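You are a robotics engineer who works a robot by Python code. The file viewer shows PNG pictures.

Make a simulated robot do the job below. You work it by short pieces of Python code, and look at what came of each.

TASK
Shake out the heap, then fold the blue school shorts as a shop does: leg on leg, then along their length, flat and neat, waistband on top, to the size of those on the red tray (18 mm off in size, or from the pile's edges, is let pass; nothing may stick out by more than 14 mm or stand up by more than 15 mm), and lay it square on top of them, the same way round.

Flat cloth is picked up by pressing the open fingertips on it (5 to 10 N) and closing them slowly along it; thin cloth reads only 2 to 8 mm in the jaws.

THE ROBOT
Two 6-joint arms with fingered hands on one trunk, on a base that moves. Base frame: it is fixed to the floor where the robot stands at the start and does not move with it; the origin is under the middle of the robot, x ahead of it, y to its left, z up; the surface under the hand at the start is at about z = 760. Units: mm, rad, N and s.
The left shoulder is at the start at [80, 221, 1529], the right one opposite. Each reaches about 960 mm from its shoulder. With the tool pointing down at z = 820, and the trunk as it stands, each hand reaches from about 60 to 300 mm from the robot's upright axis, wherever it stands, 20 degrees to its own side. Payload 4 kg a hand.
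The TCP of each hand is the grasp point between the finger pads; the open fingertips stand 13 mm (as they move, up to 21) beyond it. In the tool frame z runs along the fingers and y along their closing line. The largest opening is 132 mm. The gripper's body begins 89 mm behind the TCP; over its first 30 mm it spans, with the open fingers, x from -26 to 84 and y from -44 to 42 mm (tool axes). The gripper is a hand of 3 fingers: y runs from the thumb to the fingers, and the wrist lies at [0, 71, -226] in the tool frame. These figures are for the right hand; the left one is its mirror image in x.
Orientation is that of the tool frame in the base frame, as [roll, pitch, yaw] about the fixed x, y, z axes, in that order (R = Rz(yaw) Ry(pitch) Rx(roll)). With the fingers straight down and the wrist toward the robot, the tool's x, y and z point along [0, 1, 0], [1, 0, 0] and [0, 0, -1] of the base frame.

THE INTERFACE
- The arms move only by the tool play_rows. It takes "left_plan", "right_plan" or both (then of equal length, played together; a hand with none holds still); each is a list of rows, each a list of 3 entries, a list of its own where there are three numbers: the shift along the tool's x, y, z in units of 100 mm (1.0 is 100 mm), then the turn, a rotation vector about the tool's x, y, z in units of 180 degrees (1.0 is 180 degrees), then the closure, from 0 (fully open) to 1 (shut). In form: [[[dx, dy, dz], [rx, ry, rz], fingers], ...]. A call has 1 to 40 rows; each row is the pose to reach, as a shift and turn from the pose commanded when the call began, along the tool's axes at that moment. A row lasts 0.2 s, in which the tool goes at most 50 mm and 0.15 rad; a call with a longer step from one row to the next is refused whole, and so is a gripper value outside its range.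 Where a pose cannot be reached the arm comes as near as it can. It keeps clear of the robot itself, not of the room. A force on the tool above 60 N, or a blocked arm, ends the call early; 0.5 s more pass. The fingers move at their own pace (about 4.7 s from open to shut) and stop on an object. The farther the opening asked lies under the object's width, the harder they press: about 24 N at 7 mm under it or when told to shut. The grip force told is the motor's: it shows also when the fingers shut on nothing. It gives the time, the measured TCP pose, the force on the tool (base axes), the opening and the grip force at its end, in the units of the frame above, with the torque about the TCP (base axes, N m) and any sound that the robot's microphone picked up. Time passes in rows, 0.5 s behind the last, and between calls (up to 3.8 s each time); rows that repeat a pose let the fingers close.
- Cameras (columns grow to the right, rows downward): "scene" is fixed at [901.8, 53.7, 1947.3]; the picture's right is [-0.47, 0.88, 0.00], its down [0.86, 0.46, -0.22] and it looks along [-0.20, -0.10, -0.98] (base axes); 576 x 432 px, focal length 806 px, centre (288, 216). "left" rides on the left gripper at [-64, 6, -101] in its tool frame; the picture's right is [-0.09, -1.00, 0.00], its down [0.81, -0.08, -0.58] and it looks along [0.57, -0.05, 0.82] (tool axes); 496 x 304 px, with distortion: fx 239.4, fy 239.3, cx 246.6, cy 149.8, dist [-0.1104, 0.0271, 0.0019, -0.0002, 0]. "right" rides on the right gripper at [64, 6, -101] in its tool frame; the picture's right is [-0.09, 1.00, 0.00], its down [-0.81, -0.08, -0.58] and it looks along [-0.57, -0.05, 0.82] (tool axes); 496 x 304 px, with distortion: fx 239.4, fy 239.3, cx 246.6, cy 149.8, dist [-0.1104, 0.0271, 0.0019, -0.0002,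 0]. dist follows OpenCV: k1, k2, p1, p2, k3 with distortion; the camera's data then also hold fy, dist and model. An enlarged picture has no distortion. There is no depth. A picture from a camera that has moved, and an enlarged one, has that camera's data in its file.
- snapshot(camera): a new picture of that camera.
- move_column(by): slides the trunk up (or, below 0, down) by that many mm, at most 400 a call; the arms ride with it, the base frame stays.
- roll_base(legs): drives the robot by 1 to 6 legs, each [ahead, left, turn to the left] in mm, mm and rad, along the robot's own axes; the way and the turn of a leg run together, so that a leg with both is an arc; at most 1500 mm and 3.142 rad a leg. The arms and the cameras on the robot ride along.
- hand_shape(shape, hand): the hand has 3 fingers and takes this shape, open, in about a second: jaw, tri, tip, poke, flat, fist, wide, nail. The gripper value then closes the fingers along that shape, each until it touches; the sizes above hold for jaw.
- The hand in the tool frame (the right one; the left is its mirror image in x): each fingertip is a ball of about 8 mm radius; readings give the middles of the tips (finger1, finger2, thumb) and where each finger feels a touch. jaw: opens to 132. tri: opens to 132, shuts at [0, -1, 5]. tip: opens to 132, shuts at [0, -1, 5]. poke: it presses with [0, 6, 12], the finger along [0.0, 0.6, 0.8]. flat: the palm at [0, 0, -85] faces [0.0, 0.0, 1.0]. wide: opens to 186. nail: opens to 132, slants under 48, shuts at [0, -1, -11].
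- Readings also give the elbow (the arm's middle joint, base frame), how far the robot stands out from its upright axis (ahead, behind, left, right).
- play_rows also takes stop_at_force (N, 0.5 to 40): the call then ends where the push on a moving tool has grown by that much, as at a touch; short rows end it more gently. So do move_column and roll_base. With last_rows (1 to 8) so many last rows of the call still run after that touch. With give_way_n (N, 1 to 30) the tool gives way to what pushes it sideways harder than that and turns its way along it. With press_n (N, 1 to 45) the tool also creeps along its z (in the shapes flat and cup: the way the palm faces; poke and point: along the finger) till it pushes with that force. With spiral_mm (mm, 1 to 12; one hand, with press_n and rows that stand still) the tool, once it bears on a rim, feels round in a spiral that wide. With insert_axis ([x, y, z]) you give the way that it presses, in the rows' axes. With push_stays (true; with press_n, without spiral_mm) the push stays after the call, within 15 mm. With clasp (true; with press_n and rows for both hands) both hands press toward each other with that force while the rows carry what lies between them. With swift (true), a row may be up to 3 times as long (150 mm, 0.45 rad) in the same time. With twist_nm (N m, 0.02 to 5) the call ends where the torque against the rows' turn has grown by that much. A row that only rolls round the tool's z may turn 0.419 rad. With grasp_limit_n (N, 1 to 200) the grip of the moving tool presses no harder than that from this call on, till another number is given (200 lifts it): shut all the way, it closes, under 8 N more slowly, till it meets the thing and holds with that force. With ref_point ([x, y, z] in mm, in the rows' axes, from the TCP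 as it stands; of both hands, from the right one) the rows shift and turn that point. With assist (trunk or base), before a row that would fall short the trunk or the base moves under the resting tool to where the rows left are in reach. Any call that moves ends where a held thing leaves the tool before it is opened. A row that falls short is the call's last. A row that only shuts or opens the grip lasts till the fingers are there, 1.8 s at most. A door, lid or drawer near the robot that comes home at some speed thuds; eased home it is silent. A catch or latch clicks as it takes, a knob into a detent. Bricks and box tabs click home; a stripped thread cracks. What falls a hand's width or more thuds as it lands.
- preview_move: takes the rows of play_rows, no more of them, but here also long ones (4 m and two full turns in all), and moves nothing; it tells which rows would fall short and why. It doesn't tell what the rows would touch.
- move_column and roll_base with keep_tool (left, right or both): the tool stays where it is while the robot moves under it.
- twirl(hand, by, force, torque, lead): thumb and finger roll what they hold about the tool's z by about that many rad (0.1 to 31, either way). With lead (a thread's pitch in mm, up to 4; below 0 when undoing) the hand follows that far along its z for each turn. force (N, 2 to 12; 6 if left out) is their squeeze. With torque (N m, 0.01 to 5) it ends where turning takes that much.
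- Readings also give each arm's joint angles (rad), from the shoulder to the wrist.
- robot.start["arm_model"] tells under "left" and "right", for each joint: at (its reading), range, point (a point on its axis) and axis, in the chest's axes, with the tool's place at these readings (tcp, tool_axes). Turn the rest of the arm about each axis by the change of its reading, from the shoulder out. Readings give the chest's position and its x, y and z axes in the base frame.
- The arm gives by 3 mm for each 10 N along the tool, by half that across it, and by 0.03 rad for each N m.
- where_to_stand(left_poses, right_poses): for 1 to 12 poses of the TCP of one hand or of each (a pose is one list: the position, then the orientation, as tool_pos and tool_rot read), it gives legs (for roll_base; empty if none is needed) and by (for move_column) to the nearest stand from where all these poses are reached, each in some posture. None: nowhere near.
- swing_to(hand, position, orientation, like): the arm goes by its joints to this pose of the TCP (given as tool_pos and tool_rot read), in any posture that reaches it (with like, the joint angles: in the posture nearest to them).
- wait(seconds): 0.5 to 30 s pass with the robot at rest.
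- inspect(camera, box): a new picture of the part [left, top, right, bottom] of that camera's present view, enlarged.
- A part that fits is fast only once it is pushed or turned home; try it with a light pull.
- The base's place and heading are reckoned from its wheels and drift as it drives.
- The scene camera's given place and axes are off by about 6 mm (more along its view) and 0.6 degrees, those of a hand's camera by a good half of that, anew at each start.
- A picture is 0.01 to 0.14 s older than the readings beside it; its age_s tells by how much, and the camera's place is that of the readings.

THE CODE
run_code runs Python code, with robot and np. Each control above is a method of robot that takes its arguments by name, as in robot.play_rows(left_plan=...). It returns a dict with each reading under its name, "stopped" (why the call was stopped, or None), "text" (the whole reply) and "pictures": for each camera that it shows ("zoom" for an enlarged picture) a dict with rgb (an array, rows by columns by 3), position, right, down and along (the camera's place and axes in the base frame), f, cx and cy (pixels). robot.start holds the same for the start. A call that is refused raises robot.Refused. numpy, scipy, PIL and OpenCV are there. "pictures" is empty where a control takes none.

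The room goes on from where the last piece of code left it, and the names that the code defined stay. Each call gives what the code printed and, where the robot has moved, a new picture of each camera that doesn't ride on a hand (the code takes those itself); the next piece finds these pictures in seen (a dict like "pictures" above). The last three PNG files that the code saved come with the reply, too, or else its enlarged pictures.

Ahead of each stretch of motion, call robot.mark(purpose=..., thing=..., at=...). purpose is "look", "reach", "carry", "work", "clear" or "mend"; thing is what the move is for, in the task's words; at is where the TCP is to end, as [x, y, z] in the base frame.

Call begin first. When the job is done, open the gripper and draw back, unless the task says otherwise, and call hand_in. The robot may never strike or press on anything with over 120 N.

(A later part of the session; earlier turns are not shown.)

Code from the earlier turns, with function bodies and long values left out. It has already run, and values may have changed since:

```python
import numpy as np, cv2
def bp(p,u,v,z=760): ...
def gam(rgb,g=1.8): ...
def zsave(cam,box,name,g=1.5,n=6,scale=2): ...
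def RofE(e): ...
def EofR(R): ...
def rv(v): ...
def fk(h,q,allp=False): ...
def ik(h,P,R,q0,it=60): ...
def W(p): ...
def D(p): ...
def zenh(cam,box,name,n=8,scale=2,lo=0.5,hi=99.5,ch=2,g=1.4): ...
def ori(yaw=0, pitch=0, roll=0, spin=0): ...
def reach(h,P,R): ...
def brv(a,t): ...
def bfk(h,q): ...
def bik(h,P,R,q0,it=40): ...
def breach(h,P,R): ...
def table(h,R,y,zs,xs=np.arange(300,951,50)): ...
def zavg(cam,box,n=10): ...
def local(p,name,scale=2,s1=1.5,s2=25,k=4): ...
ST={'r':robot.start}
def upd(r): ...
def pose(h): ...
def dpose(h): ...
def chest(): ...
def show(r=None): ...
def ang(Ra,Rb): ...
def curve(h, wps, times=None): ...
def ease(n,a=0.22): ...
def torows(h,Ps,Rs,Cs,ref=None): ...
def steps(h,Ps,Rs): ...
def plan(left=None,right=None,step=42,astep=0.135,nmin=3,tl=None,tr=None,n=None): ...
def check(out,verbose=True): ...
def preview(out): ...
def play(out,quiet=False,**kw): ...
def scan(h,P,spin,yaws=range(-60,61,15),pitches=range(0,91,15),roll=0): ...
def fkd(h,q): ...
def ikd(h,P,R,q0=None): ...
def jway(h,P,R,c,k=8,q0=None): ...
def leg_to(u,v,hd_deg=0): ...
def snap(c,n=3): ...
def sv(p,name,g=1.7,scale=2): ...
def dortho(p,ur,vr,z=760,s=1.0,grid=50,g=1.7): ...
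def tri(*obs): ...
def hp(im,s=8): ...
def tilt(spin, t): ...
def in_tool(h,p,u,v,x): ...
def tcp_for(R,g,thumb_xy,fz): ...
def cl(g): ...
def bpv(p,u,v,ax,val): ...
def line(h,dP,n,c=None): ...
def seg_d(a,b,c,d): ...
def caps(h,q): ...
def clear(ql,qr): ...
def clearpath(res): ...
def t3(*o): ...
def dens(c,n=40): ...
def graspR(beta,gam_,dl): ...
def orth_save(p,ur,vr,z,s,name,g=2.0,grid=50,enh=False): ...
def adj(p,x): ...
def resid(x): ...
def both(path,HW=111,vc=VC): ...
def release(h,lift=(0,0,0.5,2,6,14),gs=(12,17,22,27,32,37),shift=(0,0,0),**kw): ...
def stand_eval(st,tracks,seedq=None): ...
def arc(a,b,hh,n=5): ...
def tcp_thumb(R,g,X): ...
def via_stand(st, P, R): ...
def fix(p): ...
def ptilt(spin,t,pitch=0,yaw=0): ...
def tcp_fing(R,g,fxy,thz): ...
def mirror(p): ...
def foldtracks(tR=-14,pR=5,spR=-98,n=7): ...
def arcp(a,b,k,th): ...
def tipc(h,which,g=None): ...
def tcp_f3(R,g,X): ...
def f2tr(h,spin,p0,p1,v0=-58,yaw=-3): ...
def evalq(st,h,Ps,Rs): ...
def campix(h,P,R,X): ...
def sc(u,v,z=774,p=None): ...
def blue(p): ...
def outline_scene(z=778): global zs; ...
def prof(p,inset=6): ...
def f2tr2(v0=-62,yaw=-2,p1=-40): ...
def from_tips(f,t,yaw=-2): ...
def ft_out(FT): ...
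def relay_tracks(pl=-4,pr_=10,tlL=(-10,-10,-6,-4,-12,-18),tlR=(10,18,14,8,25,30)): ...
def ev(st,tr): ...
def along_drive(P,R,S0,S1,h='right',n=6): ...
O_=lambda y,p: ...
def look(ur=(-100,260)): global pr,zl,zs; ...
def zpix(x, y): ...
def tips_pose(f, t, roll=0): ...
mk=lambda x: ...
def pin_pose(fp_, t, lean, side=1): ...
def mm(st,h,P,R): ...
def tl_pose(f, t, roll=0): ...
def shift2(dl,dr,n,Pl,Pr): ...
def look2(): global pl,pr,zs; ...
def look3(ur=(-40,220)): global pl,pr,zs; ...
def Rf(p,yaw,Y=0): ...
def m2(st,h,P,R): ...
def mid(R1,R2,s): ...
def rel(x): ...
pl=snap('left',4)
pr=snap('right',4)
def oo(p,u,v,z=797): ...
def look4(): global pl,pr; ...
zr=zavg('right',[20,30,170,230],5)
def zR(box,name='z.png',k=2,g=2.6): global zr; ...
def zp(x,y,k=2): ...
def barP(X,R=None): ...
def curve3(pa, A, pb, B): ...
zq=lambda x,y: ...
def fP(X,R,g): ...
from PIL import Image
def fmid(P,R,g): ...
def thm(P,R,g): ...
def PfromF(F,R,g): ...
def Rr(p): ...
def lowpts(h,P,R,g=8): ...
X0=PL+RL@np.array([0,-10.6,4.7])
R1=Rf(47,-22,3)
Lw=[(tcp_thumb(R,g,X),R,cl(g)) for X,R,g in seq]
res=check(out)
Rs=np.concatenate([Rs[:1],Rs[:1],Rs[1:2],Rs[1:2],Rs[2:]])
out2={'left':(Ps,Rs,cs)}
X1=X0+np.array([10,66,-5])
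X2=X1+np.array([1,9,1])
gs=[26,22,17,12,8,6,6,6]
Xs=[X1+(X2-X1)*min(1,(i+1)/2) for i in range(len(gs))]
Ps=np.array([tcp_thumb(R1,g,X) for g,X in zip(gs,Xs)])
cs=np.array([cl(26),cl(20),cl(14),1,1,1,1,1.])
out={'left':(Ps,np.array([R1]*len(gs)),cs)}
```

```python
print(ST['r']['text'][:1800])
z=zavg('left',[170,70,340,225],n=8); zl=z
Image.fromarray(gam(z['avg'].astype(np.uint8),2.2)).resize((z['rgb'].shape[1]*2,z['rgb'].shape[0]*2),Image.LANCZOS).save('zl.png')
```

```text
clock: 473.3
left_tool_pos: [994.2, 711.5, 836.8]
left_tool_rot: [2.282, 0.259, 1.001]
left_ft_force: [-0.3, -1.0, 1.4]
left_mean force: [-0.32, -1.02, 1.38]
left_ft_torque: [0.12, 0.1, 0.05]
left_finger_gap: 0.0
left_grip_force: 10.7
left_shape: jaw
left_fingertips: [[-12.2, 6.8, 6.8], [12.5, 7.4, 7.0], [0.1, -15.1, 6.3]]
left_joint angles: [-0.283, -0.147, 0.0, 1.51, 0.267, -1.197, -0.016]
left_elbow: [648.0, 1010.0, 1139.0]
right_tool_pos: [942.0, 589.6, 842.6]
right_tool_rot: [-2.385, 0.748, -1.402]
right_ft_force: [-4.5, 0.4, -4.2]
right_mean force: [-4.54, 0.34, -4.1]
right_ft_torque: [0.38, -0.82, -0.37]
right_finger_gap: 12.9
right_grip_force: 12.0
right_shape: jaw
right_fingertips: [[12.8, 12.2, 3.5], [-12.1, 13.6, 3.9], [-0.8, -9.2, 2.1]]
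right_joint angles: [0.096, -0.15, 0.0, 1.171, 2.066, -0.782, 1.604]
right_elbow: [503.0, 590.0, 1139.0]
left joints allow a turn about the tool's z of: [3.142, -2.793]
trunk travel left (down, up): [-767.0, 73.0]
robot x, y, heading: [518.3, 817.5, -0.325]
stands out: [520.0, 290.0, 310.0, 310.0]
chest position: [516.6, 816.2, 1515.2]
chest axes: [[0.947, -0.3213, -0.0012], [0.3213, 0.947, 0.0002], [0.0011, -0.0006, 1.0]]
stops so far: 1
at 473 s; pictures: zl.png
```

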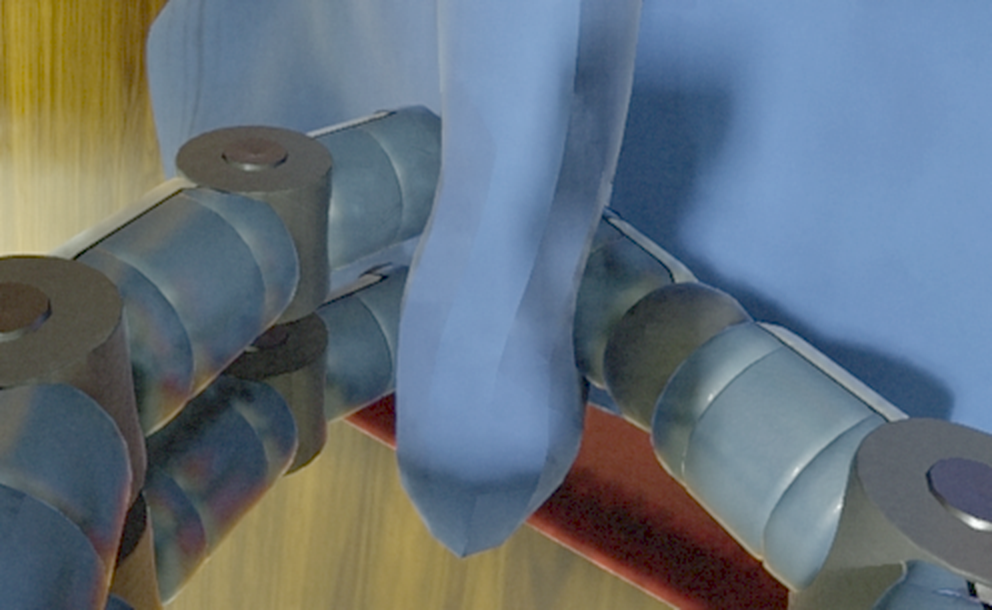

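```python
oL=np.array([0,-4,6.5]); oR=np.array([0,1.8,3.0])
def two(u,z,th,pL,pR,v=727,dl=9,dr=-6,half=(70,-57.5)):
    d=np.array([np.sin(np.radians(th)),0,-np.cos(np.radians(th))])
    M=np.array([u,v,z],float)
    RLx=Rf(pL,-22,3); RRx=Rr(pR)
    cL=M+dl*d+np.array([0,half[0],0]); cR=M+dr*d+np.array([0,half[1],0])
    return (cL-RLx@oL,RLx,1.0),(cR-RRx@oR,RRx,1.0)
print(two(135,836,53,47,30,v=729)[0][0],two(135,836,53,47,30,v=729)[1][0],dpose('left')[0],dpose('right')[0])
up=[two(172,888,40,38,24,v=728),two(228,938,25,30,18),two(295,972,8,24,14),two(345,978,0,22,13),two(372,962,0,22,13)]
dn=[two(354,934,3,24,14),two(308,920,15,26,16),two(275,890,25,28,19),two(236,866,38,32,22),two(185,844,52,36,26),two(128,826,62,40,30),two(90,818,66,42,32)]
out=plan(left=[a for a,b in up],right=[b for a,b in up],step=24)
res=check(out); print(clearpath(res)); preview(out)
outall=plan(left=[a for a,b in up+dn],right=[b for a,b in up+dn],step=24)
res=check(outall); print(clearpath(res))
print(lowpts('left',*dn[-1][0][:2])); print(lowpts('right',*dn[-1][1][:2])); print(dn[-1][0][0],dn[-1][1][0])
```

```text
[140.38293414 801.34369964 837.61927574] [130.67708621 669.09740638 842.11042557] [139.68332605 801.32044678 836.8       ] [130.24485472 669.05040006 842.6       ]
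left rows 17 max err 0.0 min margin 0.13 at 10 end q [-0.14  0.89  0.    0.41  0.35 -1.59 -0.07] max dq 0.16
right rows 17 max err 0.0 min margin 0.22 at 11 end q [ 0.06  0.47  0.    0.88  1.32 -0.65  2.58] max dq 0.17
arm gap (84, 'fing2', 'fing2') at 13 end (84, 'fing2', 'fing2')
None
every row is in reach
left fingertips at the last pose, as now bent (base frame): [[1218.0, 618.0, 960.0], [1227.0, 638.0, 952.0], [1203.0, 634.0, 949.0]]
right fingertips at the last pose, as now bent (base frame): [[1161.0, 508.0, 956.0], [1162.0, 523.0, 974.0], [1180.0, 506.0, 971.0]]
left rows 39 max err 0.0 min margin 0.13 at 13 end q [-0.31 -0.19  0.    1.53  0.29 -1.25  0.02] max dq 0.25
right rows 39 max err 0.0 min margin 0.22 at 14 end q [ 0.12 -0.21  0.    1.12  2.15 -0.87  1.47] max dq 0.14
arm gap (84, 'fing2', 'fing2') at 15 end (86, 'fing2', 'fing2')
None
{'fk1': [119.0, 798.0, 875.0], 'fk2': [124.0, 820.0, 868.0], 'fk3': [103.0, 809.0, 902.0], 'tk': [44.0, 805.0, 802.0], 'tk2': [19.0, 816.0, 821.0], 'cam1': [54.0, 753.0, 934.0], 'cam2': [-9.0, 749.0, 877.0], 'cam3': [35.0, 763.0, 955.0], 'body': [77.0, 856.0, 904.0], 'body2': [13.0, 852.0, 846.0], 'wrist': [5.0, 879.0, 1025.0]}
{'fk1': [37.0, 646.0, 799.0], 'fk2': [28.0, 661.0, 815.0], 'fk3': [19.0, 621.0, 813.0], 'tk': [121.0, 647.0, 862.0], 'tk2': [113.0, 622.0, 882.0], 'cam1': [47.0, 548.0, 791.0], 'cam2': [120.0, 543.0, 837.0], 'cam3': [35.0, 525.0, 807.0], 'body': [6.0, 618.0, 865.0], 'body2': [79.0, 613.0, 910.0], 'wrist': [-61.0, 499.0, 903.0]}
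[ 97.03586003 799.37612624 821.49459988] [ 84.90022039 667.10351841 822.96060616]
at 473 s; pictures: scene
```

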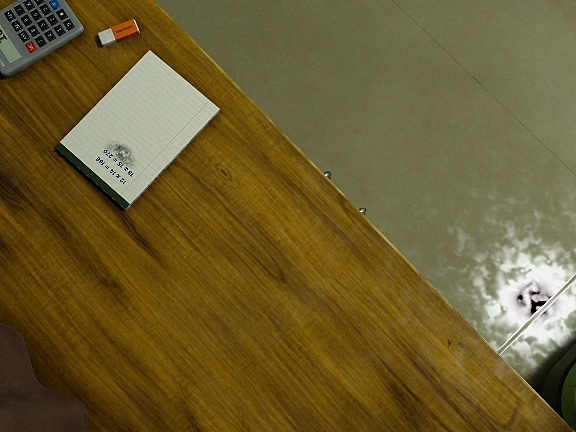

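```python
up=[two(172,888,40,40,24,v=728),two(228,938,25,34,19),two(295,972,8,30,15),two(342,978,0,30,14),two(366,964,0,30,14)]
out=plan(left=[a for a,b in up],right=[b for a,b in up],step=20)
res=check(out); print(clearpath(res))
robot.mark(purpose='mend',thing='blue school shorts',at=[float(x) for x in W(up[-1][0][0])])
play(out)
look4()
```

```text
left rows 20 max err 0.0 min margin 0.20 at 12 end q [-0.15  0.66  0.    0.84  0.33 -1.64 -0.03] max dq 0.09
right rows 20 max err 0.0 min margin 0.25 at 13 end q [ 0.06  0.44  0.    0.93  1.32 -0.65  2.58] max dq 0.14
arm gap (84, 'fing2', 'fing2') at 13 end (84, 'fing2', 'fing2')
None
t 478.6 stopped None chest [-342.  744. 1515.] base [518.3, 817.5, -0.325]
  left desk [367.  799.1 961.2] z [ 0.48 -0.35 -0.8 ] y [0.86 0.04 0.5 ] F [ 0.4 -0.2  0.4] gap 0.0 grip 12.2 q [-0.15  0.62  0.    0.9   0.32 -1.67 -0.02]
  right desk [367.2 667.2 972.2] z [ 0.2   0.77 -0.6 ] y [-0.97  0.07 -0.24] F [-4.6 -1.3 -4.6] gap 12.5 grip 11.7 q [ 0.06  0.41  0.    0.99  1.29 -0.66  2.62]
   left joints allow a turn about the tool's z of [2.967, -2.793]
   right joints allow a turn about the tool's z of [0.175, -0.873]
   stops so far 1
at 479 s; pictures: scene, l.png, r.png
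```

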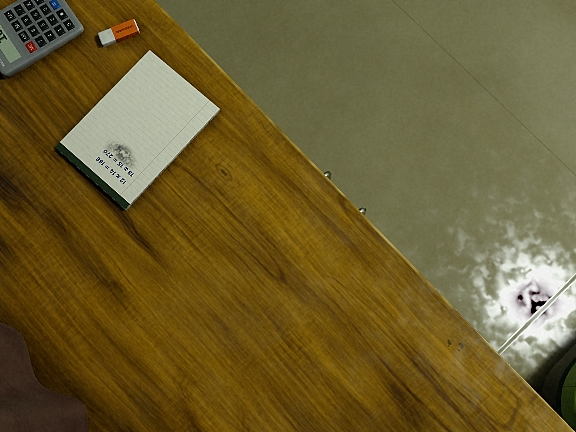

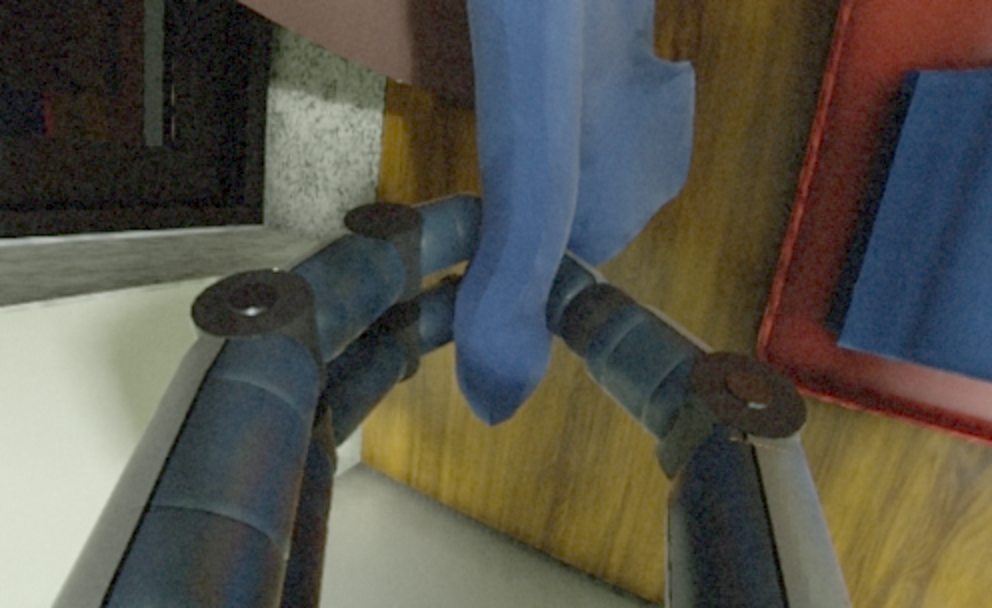

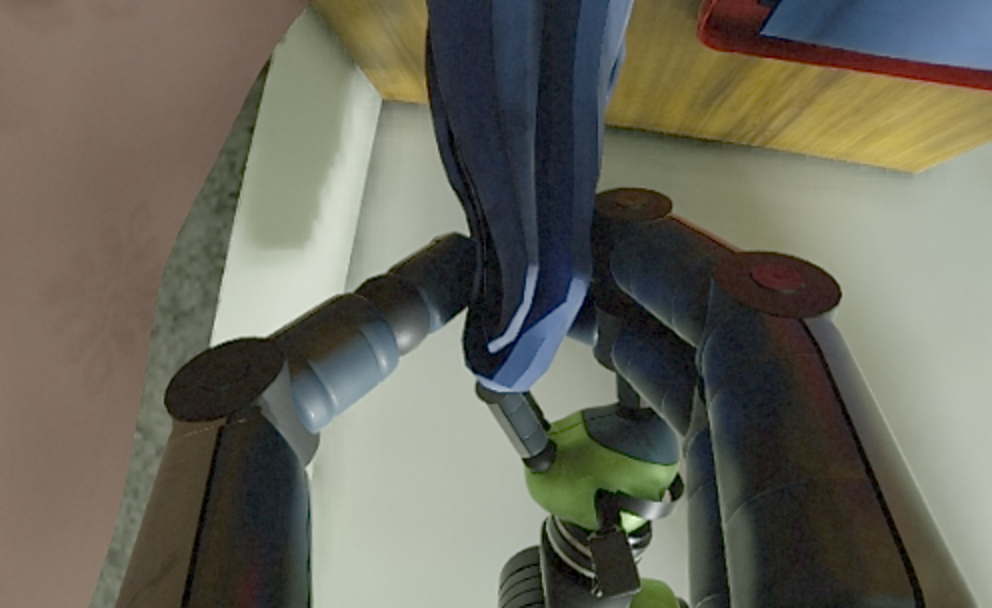

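```python
z=zavg('left',[225,0,465,147],n=8); zl=z
Image.fromarray(gam(z['avg'].astype(np.uint8),2.2)).resize((z['rgb'].shape[1]*2,z['rgb'].shape[0]*2),Image.LANCZOS).save('zl.png')
for px in [(838,345),(905,72),(992,378)]: print(px,np.round(D(bp(pl,px[0]/2,px[1]/2,790))))
for zz in (790,800,830,860): print(zz,[np.round(D(bp(pl,x/2,y/2,zz))).tolist() for x,y in [(692,65),(685,190),(600,263),(655,52)]])
```

```text
(838, 345) [255. 830. 790.]
(905, 72) [260. 699. 790.]
(992, 378) [190. 828. 790.]
790 [[355.0, 702.0, 790.0], [346.0, 767.0, 790.0], [385.0, 815.0, 790.0], [375.0, 696.0, 790.0]]
800 [[353.0, 705.0, 800.0], [345.0, 767.0, 800.0], [382.0, 814.0, 800.0], [373.0, 699.0, 800.0]]
830 [[349.0, 713.0, 830.0], [342.0, 768.0, 830.0], [375.0, 809.0, 830.0], [366.0, 708.0, 830.0]]
860 [[345.0, 720.0, 860.0], [338.0, 768.0, 860.0], [367.0, 804.0, 860.0], [360.0, 716.0, 860.0]]
at 479 s; pictures: zl.png
```

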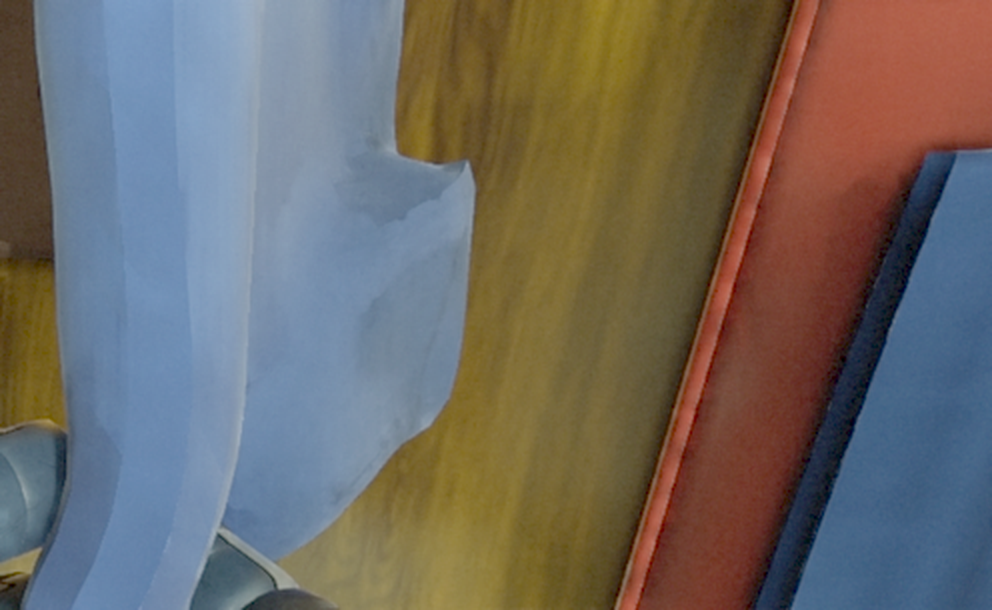

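```python
VM=726
dn=[two(340,942,0,30,14,v=VM),two(304,937,3,30,15,v=VM),two(286,915,10,30,17,v=VM),two(272,886,20,31,20,v=VM),two(238,868,36,34,23,v=VM),two(185,846,52,38,27,v=VM),two(140,831,61,41,30,v=VM)]
out=plan(left=[a for a,b in dn],right=[b for a,b in dn],step=15)
res=check(out); print(clearpath(res))
robot.mark(purpose='carry',thing='blue school shorts',at=[float(x) for x in W(dn[-1][0][0])])
play(out)
look4()
```

```text
left rows 27 max err 0.0 min margin 0.30 at 8 end q [-0.26 -0.07  0.    1.46  0.29 -1.32 -0.  ] max dq 0.07
right rows 27 max err 0.0 min margin 0.41 at 0 end q [ 0.11 -0.12  0.    1.12  2.07 -0.8   1.59] max dq 0.11
arm gap (84, 'fing2', 'fing2') at 0 end (86, 'fing2', 'fing2')
None
t 484.4 stopped None chest [-346.  744. 1515.] base [518.3, 817.5, -0.325]
  left desk [146.1 798.  835.3] z [ 0.63 -0.34 -0.7 ] y [0.76 0.04 0.65] F [0.6 0.  0.2] gap 0.0 grip 11.5 q [-0.27 -0.08  0.    1.47  0.3  -1.33  0.  ]
  right desk [134.3 665.6 837. ] z [ 0.36  0.76 -0.53] y [-0.86  0.06 -0.5 ] F [-4.  -2.  -3.7] gap 11.7 grip 11.7 q [ 0.11 -0.13  0.    1.13  2.07 -0.8   1.59]
   left joints allow a turn about the tool's z of [3.142, -2.793]
   right joints allow a turn about the tool's z of [0.524, -5.236]
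   stops so far 1
at 484 s; pictures: scene, l.png, r.png
```

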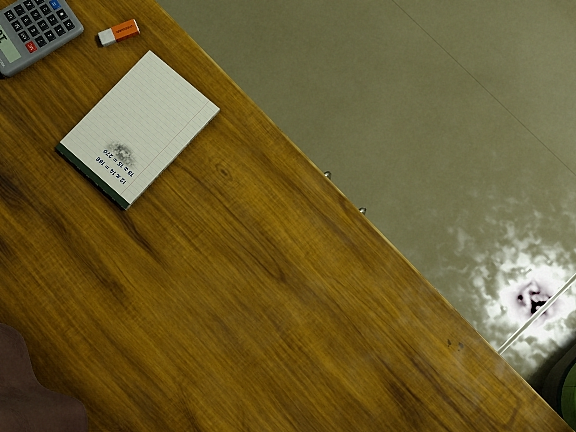

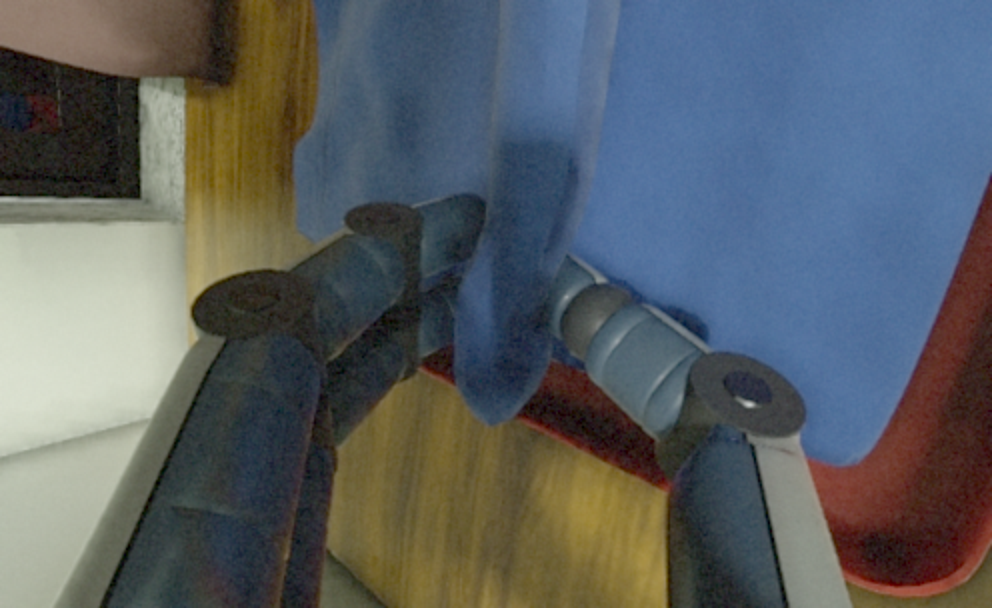

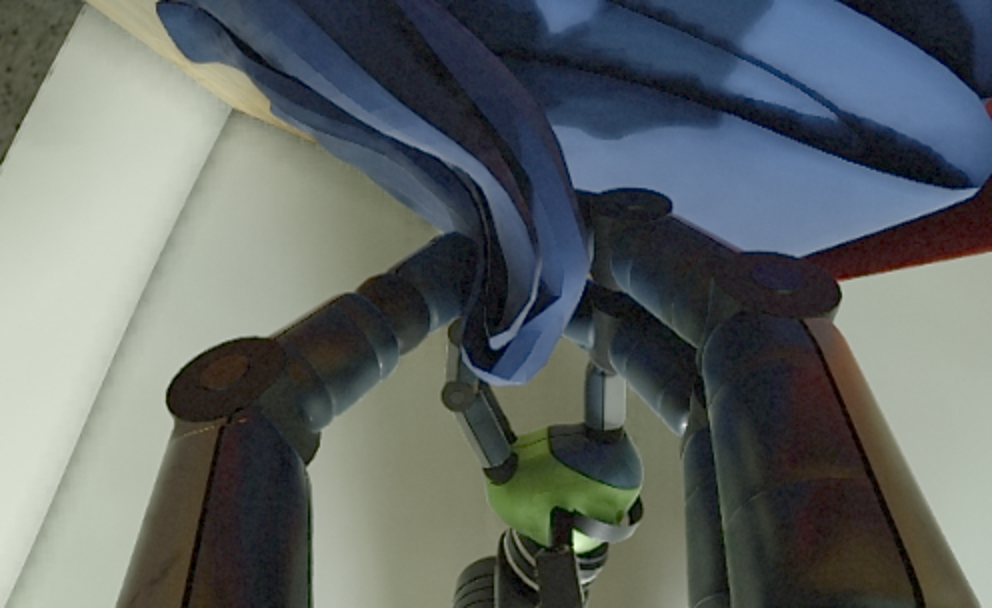

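```python
zR([60,0,310,150],'z.png',k=2,g=2.6)
z=zavg('left',[120,0,400,200],n=8); zl=z
Image.fromarray(gam(z['avg'].astype(np.uint8),2.2)).resize((z['rgb'].shape[1]*2,z['rgb'].shape[0]*2),Image.LANCZOS).save('zl.png')
for zz in (790,800): print(zz,[np.round(D(bp(pl,x/2,y/2,zz))).tolist() for x,y in [(315,0),(315,110),(296,145),(298,228),(318,243),(420,360),(555,360),(860,463),(992,175)]])
```

```text
790 [[317.0, 697.0, 790.0], [309.0, 751.0, 790.0], [326.0, 770.0, 790.0], [320.0, 814.0, 790.0], [299.0, 819.0, 790.0], [215.0, 855.0, 790.0], [149.0, 831.0, 790.0], [59.0, 827.0, 790.0], [54.0, 756.0, 790.0]]
800 [[299.0, 702.0, 800.0], [292.0, 753.0, 800.0], [308.0, 770.0, 800.0], [302.0, 811.0, 800.0], [283.0, 815.0, 800.0], [204.0, 849.0, 800.0], [144.0, 827.0, 800.0], [60.0, 823.0, 800.0], [56.0, 757.0, 800.0]]
at 484 s; pictures: z.png, zl.png
```

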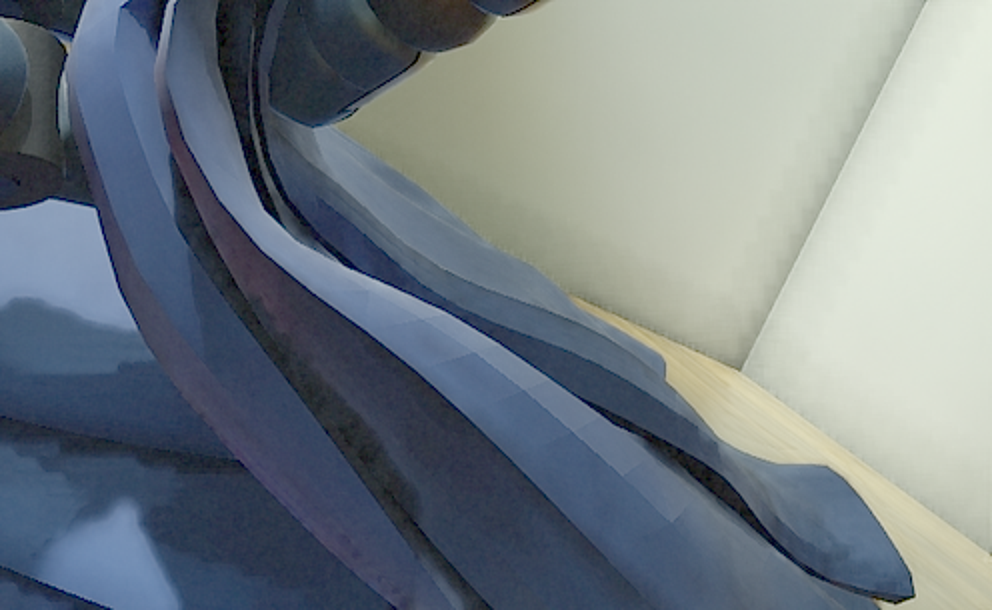

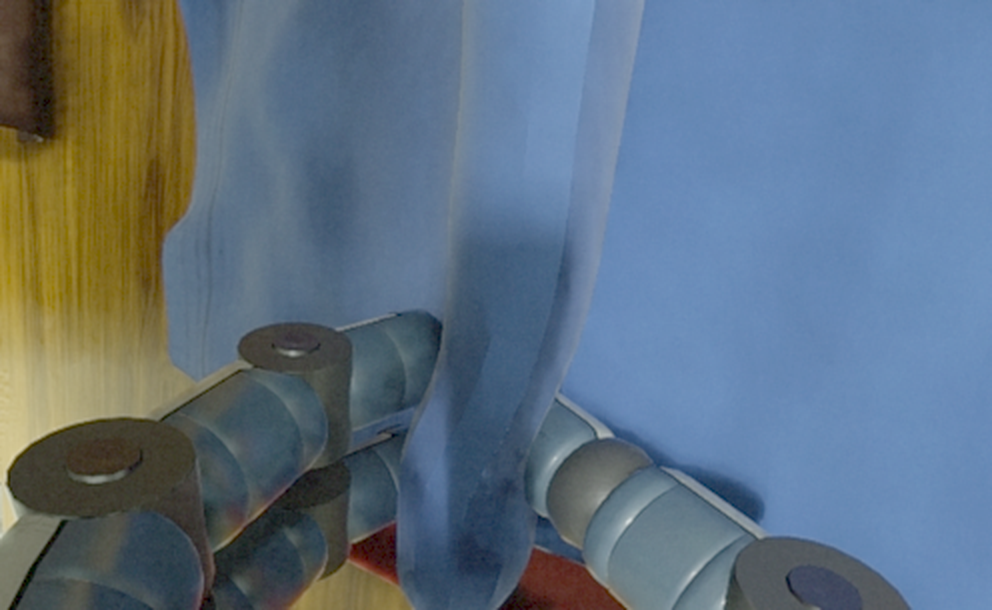

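```python
dn=[two(120,826,65,42,31,v=728,dl=5,dr=-2.5),two(97,820,68,42,32,v=728,dl=4,dr=-2)]
out=plan(left=[a for a,b in dn],right=[b for a,b in dn],step=7)
res=check(out); print(lowpts('right',*dn[-1][1][:2])); print(lowpts('left',*dn[-1][0][:2]))
robot.mark(purpose='carry',thing='blue school shorts',at=[float(x) for x in W(dn[-1][0][0])])
play(out,stop_at_force=6)
look4()
```

```text
left rows 9 max err 0.0 min margin 0.68 at 0 end q [-0.3  -0.19  0.    1.54  0.29 -1.26  0.02] max dq 0.02
right rows 9 max err 0.0 min margin 0.71 at 8 end q [ 0.11 -0.18  0.    1.1   2.15 -0.86  1.47] max dq 0.02
{'fk1': [48.0, 647.0, 799.0], 'fk2': [39.0, 662.0, 815.0], 'fk3': [30.0, 622.0, 813.0], 'tk': [131.0, 648.0, 862.0], 'tk2': [124.0, 623.0, 883.0], 'cam1': [58.0, 549.0, 791.0], 'cam2': [130.0, 544.0, 837.0], 'cam3': [46.0, 526.0, 807.0], 'body': [16.0, 619.0, 865.0], 'body2': [89.0, 614.0, 910.0], 'wrist': [-51.0, 500.0, 904.0]}
{'fk1': [122.0, 799.0, 879.0], 'fk2': [126.0, 821.0, 872.0], 'fk3': [105.0, 810.0, 906.0], 'tk': [47.0, 806.0, 806.0], 'tk2': [21.0, 817.0, 825.0], 'cam1': [57.0, 754.0, 938.0], 'cam2': [-7.0, 750.0, 881.0], 'cam3': [38.0, 764.0, 959.0], 'body': [79.0, 857.0, 908.0], 'body2': [15.0, 853.0, 850.0], 'wrist': [8.0, 880.0, 1029.0]}
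t 487.4 stopped None chest [-346.  744. 1515.] base [518.3, 817.5, -0.325]
  left desk [ 99.6 800.6 825.6] z [ 0.64 -0.34 -0.69] y [0.74 0.03 0.67] F [1.2 0.3 0.7] gap 0.0 grip 12.1 q [-0.31 -0.2   0.    1.55  0.28 -1.26  0.02]
  right desk [ 96.  668.  823.3] z [ 0.38  0.77 -0.52] y [-0.85  0.06 -0.53] F [-3.9 -0.9 -4.2] gap 11.7 grip 12.1 q [ 0.12 -0.19  0.    1.11  2.15 -0.86  1.47]
   left joints allow a turn about the tool's z of [3.142, -2.618]
   right joints allow a turn about the tool's z of [0.698, -5.061]
   stops so far 1
at 487 s; pictures: scene, l.png, r.png
```

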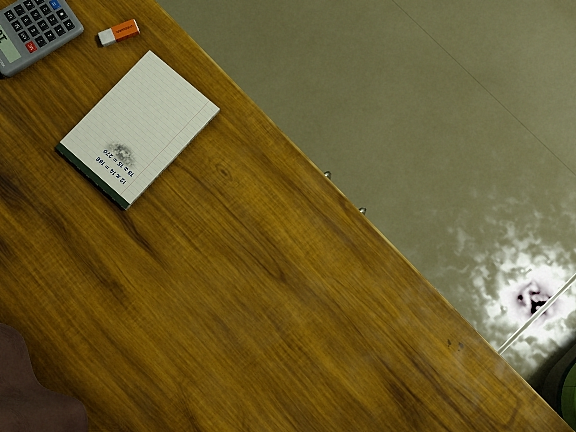

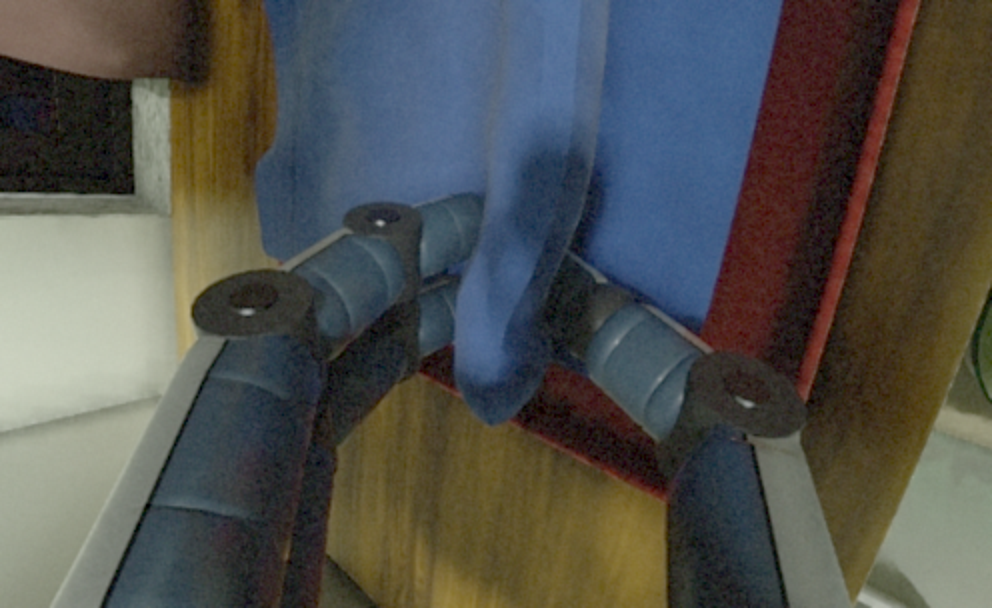

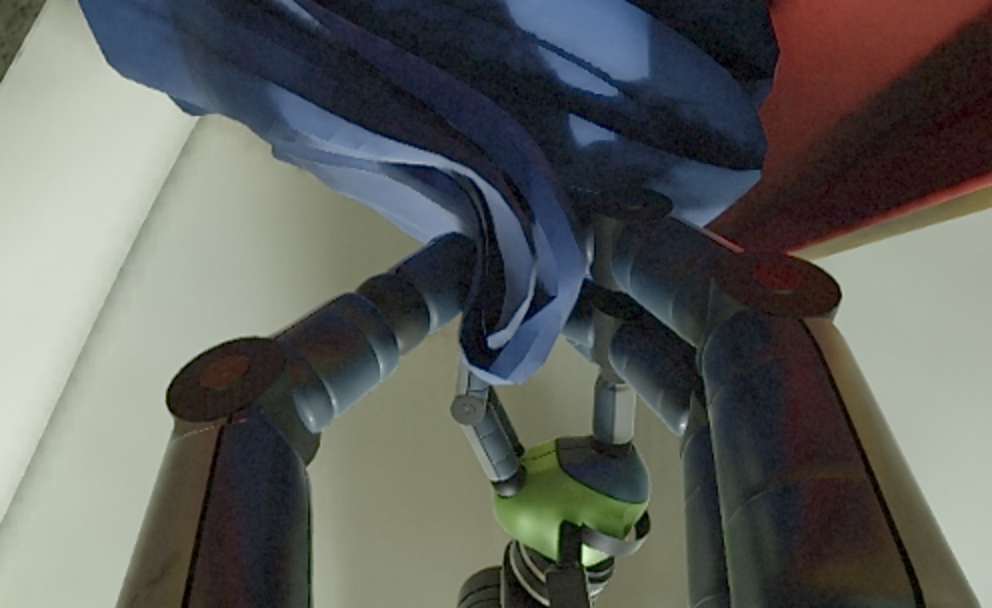

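```python
for zz in (795,803,810): print(zz,[np.round(D(bp(pl,x/2,y/2,zz))).tolist() for x,y in [(262,0),(275,70),(272,148),(255,175),(265,252),(280,263),(548,362),(780,0),(705,335)]])
for a,b in [((265,252),(273,152)),((255,175),(188,112)),((265,252),(325,187)),((255,175),(273,152)),((497,424),(462,330))]:
    print(a,b,t3((pl,a),(pr,b)))
zR([20,0,290,166],'z.png',k=2,g=2.6)
z=zavg('left',[100,0,380,200],n=8); zl=z
Image.fromarray(gam(z['avg'].astype(np.uint8),2.2)).resize((z['rgb'].shape[1]*2,z['rgb'].shape[0]*2),Image.LANCZOS).save('zl.png')
```

```text
795 [[306.0, 697.0, 795.0], [286.0, 734.0, 795.0], [286.0, 774.0, 795.0], [307.0, 791.0, 795.0], [292.0, 833.0, 795.0], [274.0, 835.0, 795.0], [98.0, 829.0, 795.0], [54.0, 728.0, 795.0], [55.0, 806.0, 795.0]]
803 [[288.0, 702.0, 803.0], [269.0, 737.0, 803.0], [269.0, 774.0, 803.0], [288.0, 789.0, 803.0], [275.0, 829.0, 803.0], [257.0, 831.0, 803.0], [94.0, 826.0, 803.0], [52.0, 731.0, 803.0], [53.0, 804.0, 803.0]]
810 [[272.0, 706.0, 810.0], [254.0, 739.0, 810.0], [254.0, 774.0, 810.0], [272.0, 789.0, 810.0], [260.0, 825.0, 810.0], [243.0, 828.0, 810.0], [89.0, 822.0, 810.0], [51.0, 734.0, 810.0], [51.0, 802.0, 810.0]]
(265, 252) (273, 152) (array([291.6, 830.4, 801.2]), [5.6, 5.6])
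(255, 175) (188, 112) (array([319.9, 787.1, 801. ]), [11.4, 11.4])
(265, 252) (325, 187) (array([245.3, 823.1, 813.8]), [2.5, 2.5])
(255, 175) (273, 152) (array([264.1, 788.6, 811.3]), [2.2, 2.2])
(497, 424) (462, 330) (array([107. , 830.6, 840. ]), [20.8, 20.8])
at 487 s; pictures: z.png, zl.png
```

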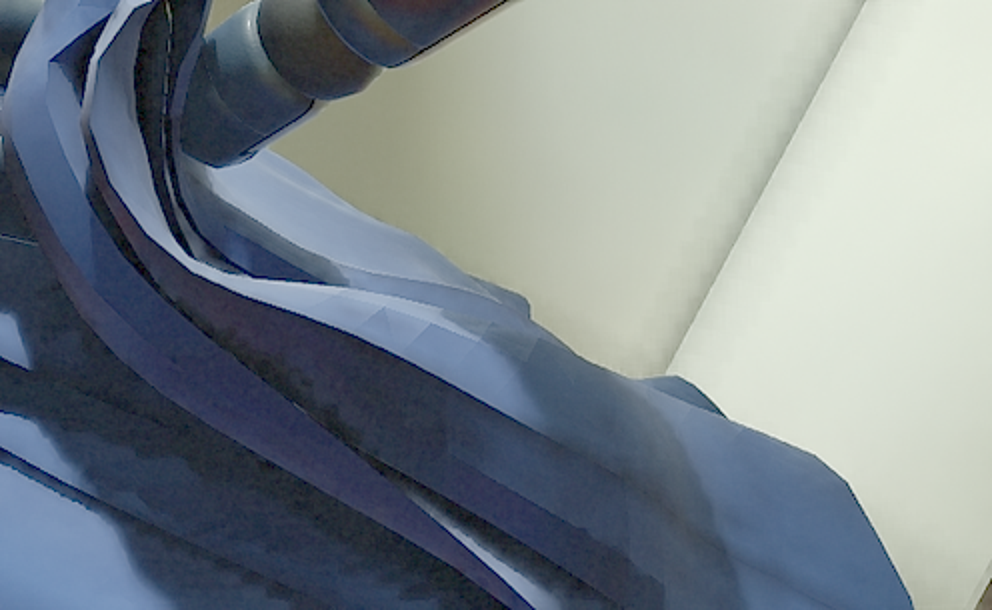

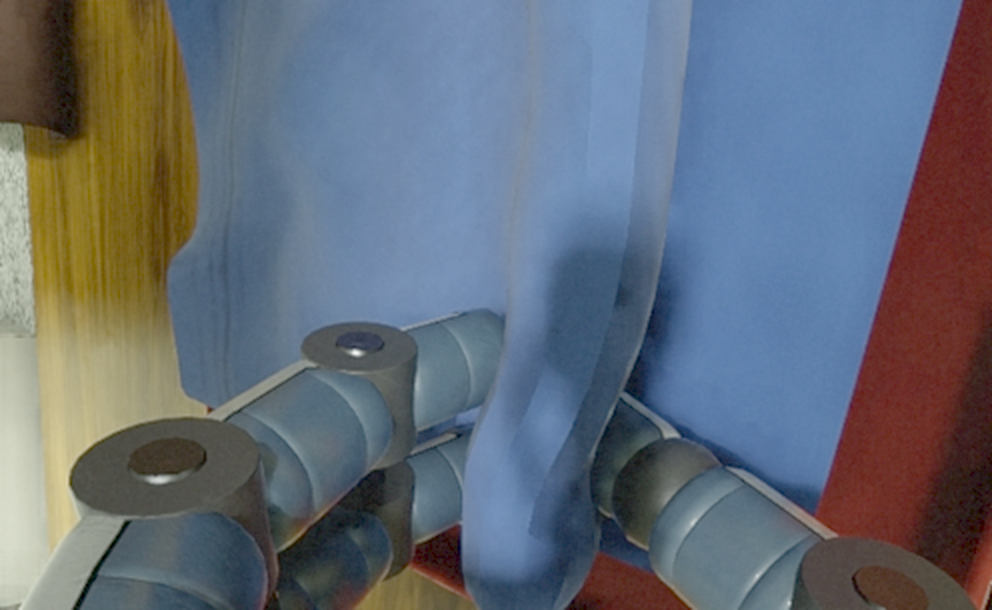

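```python
a,b=two(90,819,68,42,32,v=728,dl=4,dr=-2)
RLx,RRx=a[1],b[1]
XL=a[0]+RLx@np.array([0,-13,5.5]); FR=b[0]+RRx@np.array([0,13,4])
print(np.round(XL),np.round(FR))
PL,_=dpose('left'); PR,_=dpose('right')
Ls=[(PL+a[0])/2,a[0],a[0]]; Rs_=[(PR+b[0])/2,b[0],b[0]]; cL=[1,1,1.]; cR=[1,1,1.]
N=13
for i in range(1,N+1):
    g=10+5.4*(i-0.8)
    s=max(0,i-4)/(N-4)
    X=XL+np.array([-42*s,3*s,4*s]); F=FR+np.array([-42*s,-3*s,5*s])
    Ls.append(X-RLx@np.array([0,-g/2-8,4.5])); Rs_.append(F-RRx@np.array([0,g/2+7.3,4.5]))
    cL.append(cl(min(80,g+8))); cR.append(cl(min(80,g+8)))
out={'left':(np.array(Ls),np.array([RLx]*len(Ls)),np.array(cL)),'right':(np.array(Rs_),np.array([RRx]*len(Ls)),np.array(cR))}
print(np.round(out['left'][0]).tolist()); print(np.round(out['right'][0]).tolist())
res=check(out); print(clearpath(res))
print(lowpts('right',Rs_[-1],RRx))
```

```text
[ 86. 798. 812.] [ 79. 672. 813.]
[[96.0, 800.0, 825.0], [93.0, 800.0, 825.0], [93.0, 800.0, 825.0], [94.0, 800.0, 824.0], [96.0, 800.0, 826.0], [98.0, 800.0, 828.0], [100.0, 800.0, 830.0], [97.0, 801.0, 832.0], [94.0, 801.0, 834.0], [92.0, 802.0, 837.0], [89.0, 802.0, 839.0], [86.0, 803.0, 841.0], [84.0, 803.0, 843.0], [81.0, 803.0, 846.0], [78.0, 804.0, 848.0], [76.0, 804.0, 850.0]]
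[[92.0, 668.0, 823.0], [89.0, 668.0, 822.0], [89.0, 668.0, 822.0], [88.0, 668.0, 822.0], [90.0, 668.0, 824.0], [93.0, 667.0, 825.0], [95.0, 667.0, 827.0], [93.0, 667.0, 829.0], [90.0, 666.0, 831.0], [88.0, 666.0, 833.0], [86.0, 665.0, 835.0], [83.0, 665.0, 837.0], [81.0, 664.0, 839.0], [78.0, 664.0, 841.0], [76.0, 663.0, 843.0], [74.0, 663.0, 845.0]]
left rows 16 max err 0.0 min margin 0.69 at 15 end q [-0.31 -0.27  0.    1.68  0.28 -1.32  0.05] max dq 0.01
right rows 16 max err 0.0 min margin 0.71 at 1 end q [ 0.15 -0.28  0.    1.27  2.07 -0.85  1.56] max dq 0.02
arm gap (85, 'fing2', 'fing2') at 0 end (94, 'fing2', 'fing2')
None
{'fk1': [26.0, 641.0, 821.0], 'fk2': [17.0, 657.0, 837.0], 'fk3': [8.0, 617.0, 835.0], 'tk': [109.0, 643.0, 884.0], 'tk2': [102.0, 617.0, 904.0], 'cam1': [36.0, 543.0, 813.0], 'cam2': [108.0, 538.0, 858.0], 'cam3': [24.0, 520.0, 828.0], 'body': [-5.0, 614.0, 886.0], 'body2': [67.0, 609.0, 932.0], 'wrist': [-72.0, 495.0, 925.0]}
at 487 s; pictures: none, as the robot has not moved
```

```python
robot.mark(purpose='carry',thing='blue school shorts',at=[float(x) for x in W(Ls[2])])
play(out)
look4()
```

```text
t 491.9 stopped None chest [-346.  744. 1515.] base [518.3, 817.5, -0.325]
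  left desk [ 75.1 803.7 849.5] z [ 0.64 -0.34 -0.69] y [0.74 0.04 0.67] F [0.6 0.  0.8] gap 78.8 grip 0.1 q [-0.32 -0.28  0.    1.69  0.28 -1.32  0.05]
  right desk [ 73.6 663.  844.2] z [ 0.38  0.76 -0.52] y [-0.84  0.06 -0.53] F [-3.4 -1.7 -3.8] gap 80.3 grip 0.0 q [ 0.15 -0.29  0.    1.27  2.07 -0.86  1.55]
   left joints allow a turn about the tool's z of [3.316, -2.618]
   right joints allow a turn about the tool's z of [0.524, -5.236]
   stops so far 1
at 492 s; pictures: scene, l.png, r.png
```

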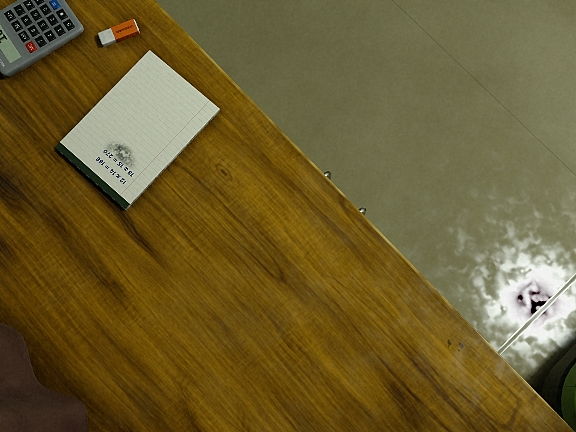

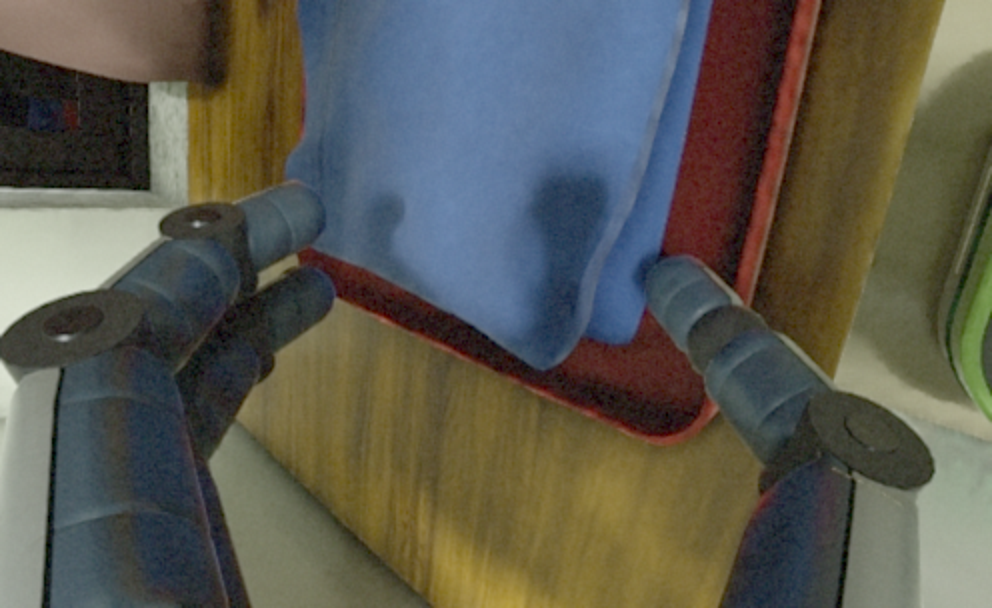

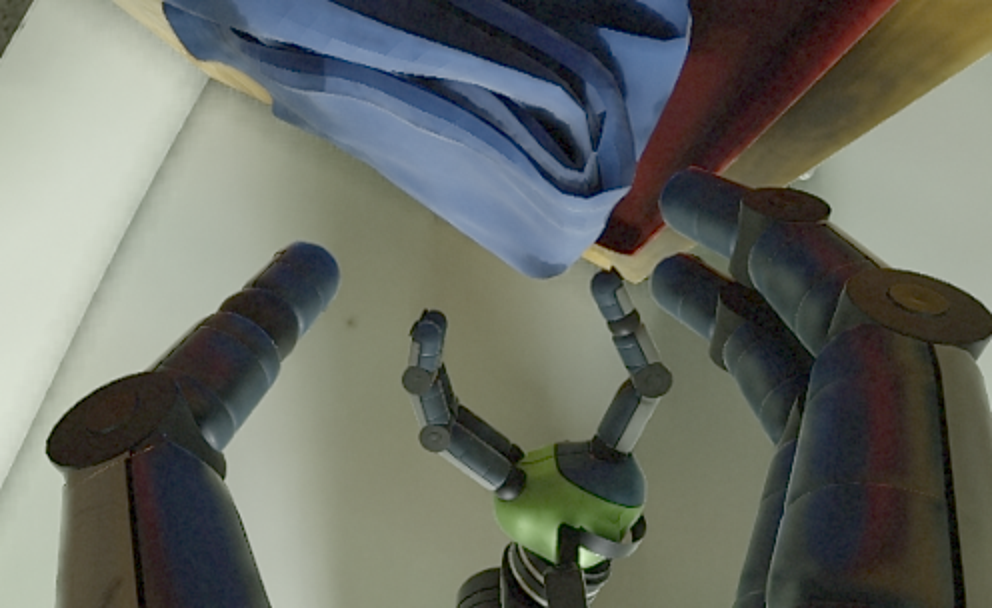

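```python
zR([70,0,360,178],'z.png',k=2,g=2.6)
z=zavg('left',[120,0,420,215],n=8); zl=z
Image.fromarray(gam(z['avg'].astype(np.uint8),2.2)).resize((z['rgb'].shape[1]*2,z['rgb'].shape[0]*2),Image.LANCZOS).save('zl.png')
pl0,pr0,zr0,zl0=pl,pr,zr,zl
for zz in (795,805,815): print(zz,[np.round(D(bp(pl,x/2,y/2,zz))).tolist() for x,y in [(298,0),(303,130),(288,170),(315,250),(450,310),(545,370),(590,300),(688,0),(632,343),(712,0)]])
```

```text
795 [[288.0, 692.0, 795.0], [274.0, 766.0, 795.0], [290.0, 790.0, 795.0], [254.0, 833.0, 795.0], [141.0, 838.0, 795.0], [88.0, 847.0, 795.0], [75.0, 816.0, 795.0], [60.0, 721.0, 795.0], [57.0, 826.0, 795.0], [53.0, 721.0, 795.0]]
805 [[269.0, 698.0, 805.0], [255.0, 766.0, 805.0], [270.0, 789.0, 805.0], [237.0, 829.0, 805.0], [131.0, 834.0, 805.0], [83.0, 842.0, 805.0], [70.0, 813.0, 805.0], [56.0, 724.0, 805.0], [54.0, 822.0, 805.0], [50.0, 725.0, 805.0]]
815 [[249.0, 703.0, 815.0], [236.0, 767.0, 815.0], [250.0, 788.0, 815.0], [219.0, 826.0, 815.0], [122.0, 830.0, 815.0], [77.0, 837.0, 815.0], [65.0, 810.0, 815.0], [52.0, 728.0, 815.0], [50.0, 819.0, 815.0], [46.0, 729.0, 815.0]]
at 492 s; pictures: z.png, zl.png
```

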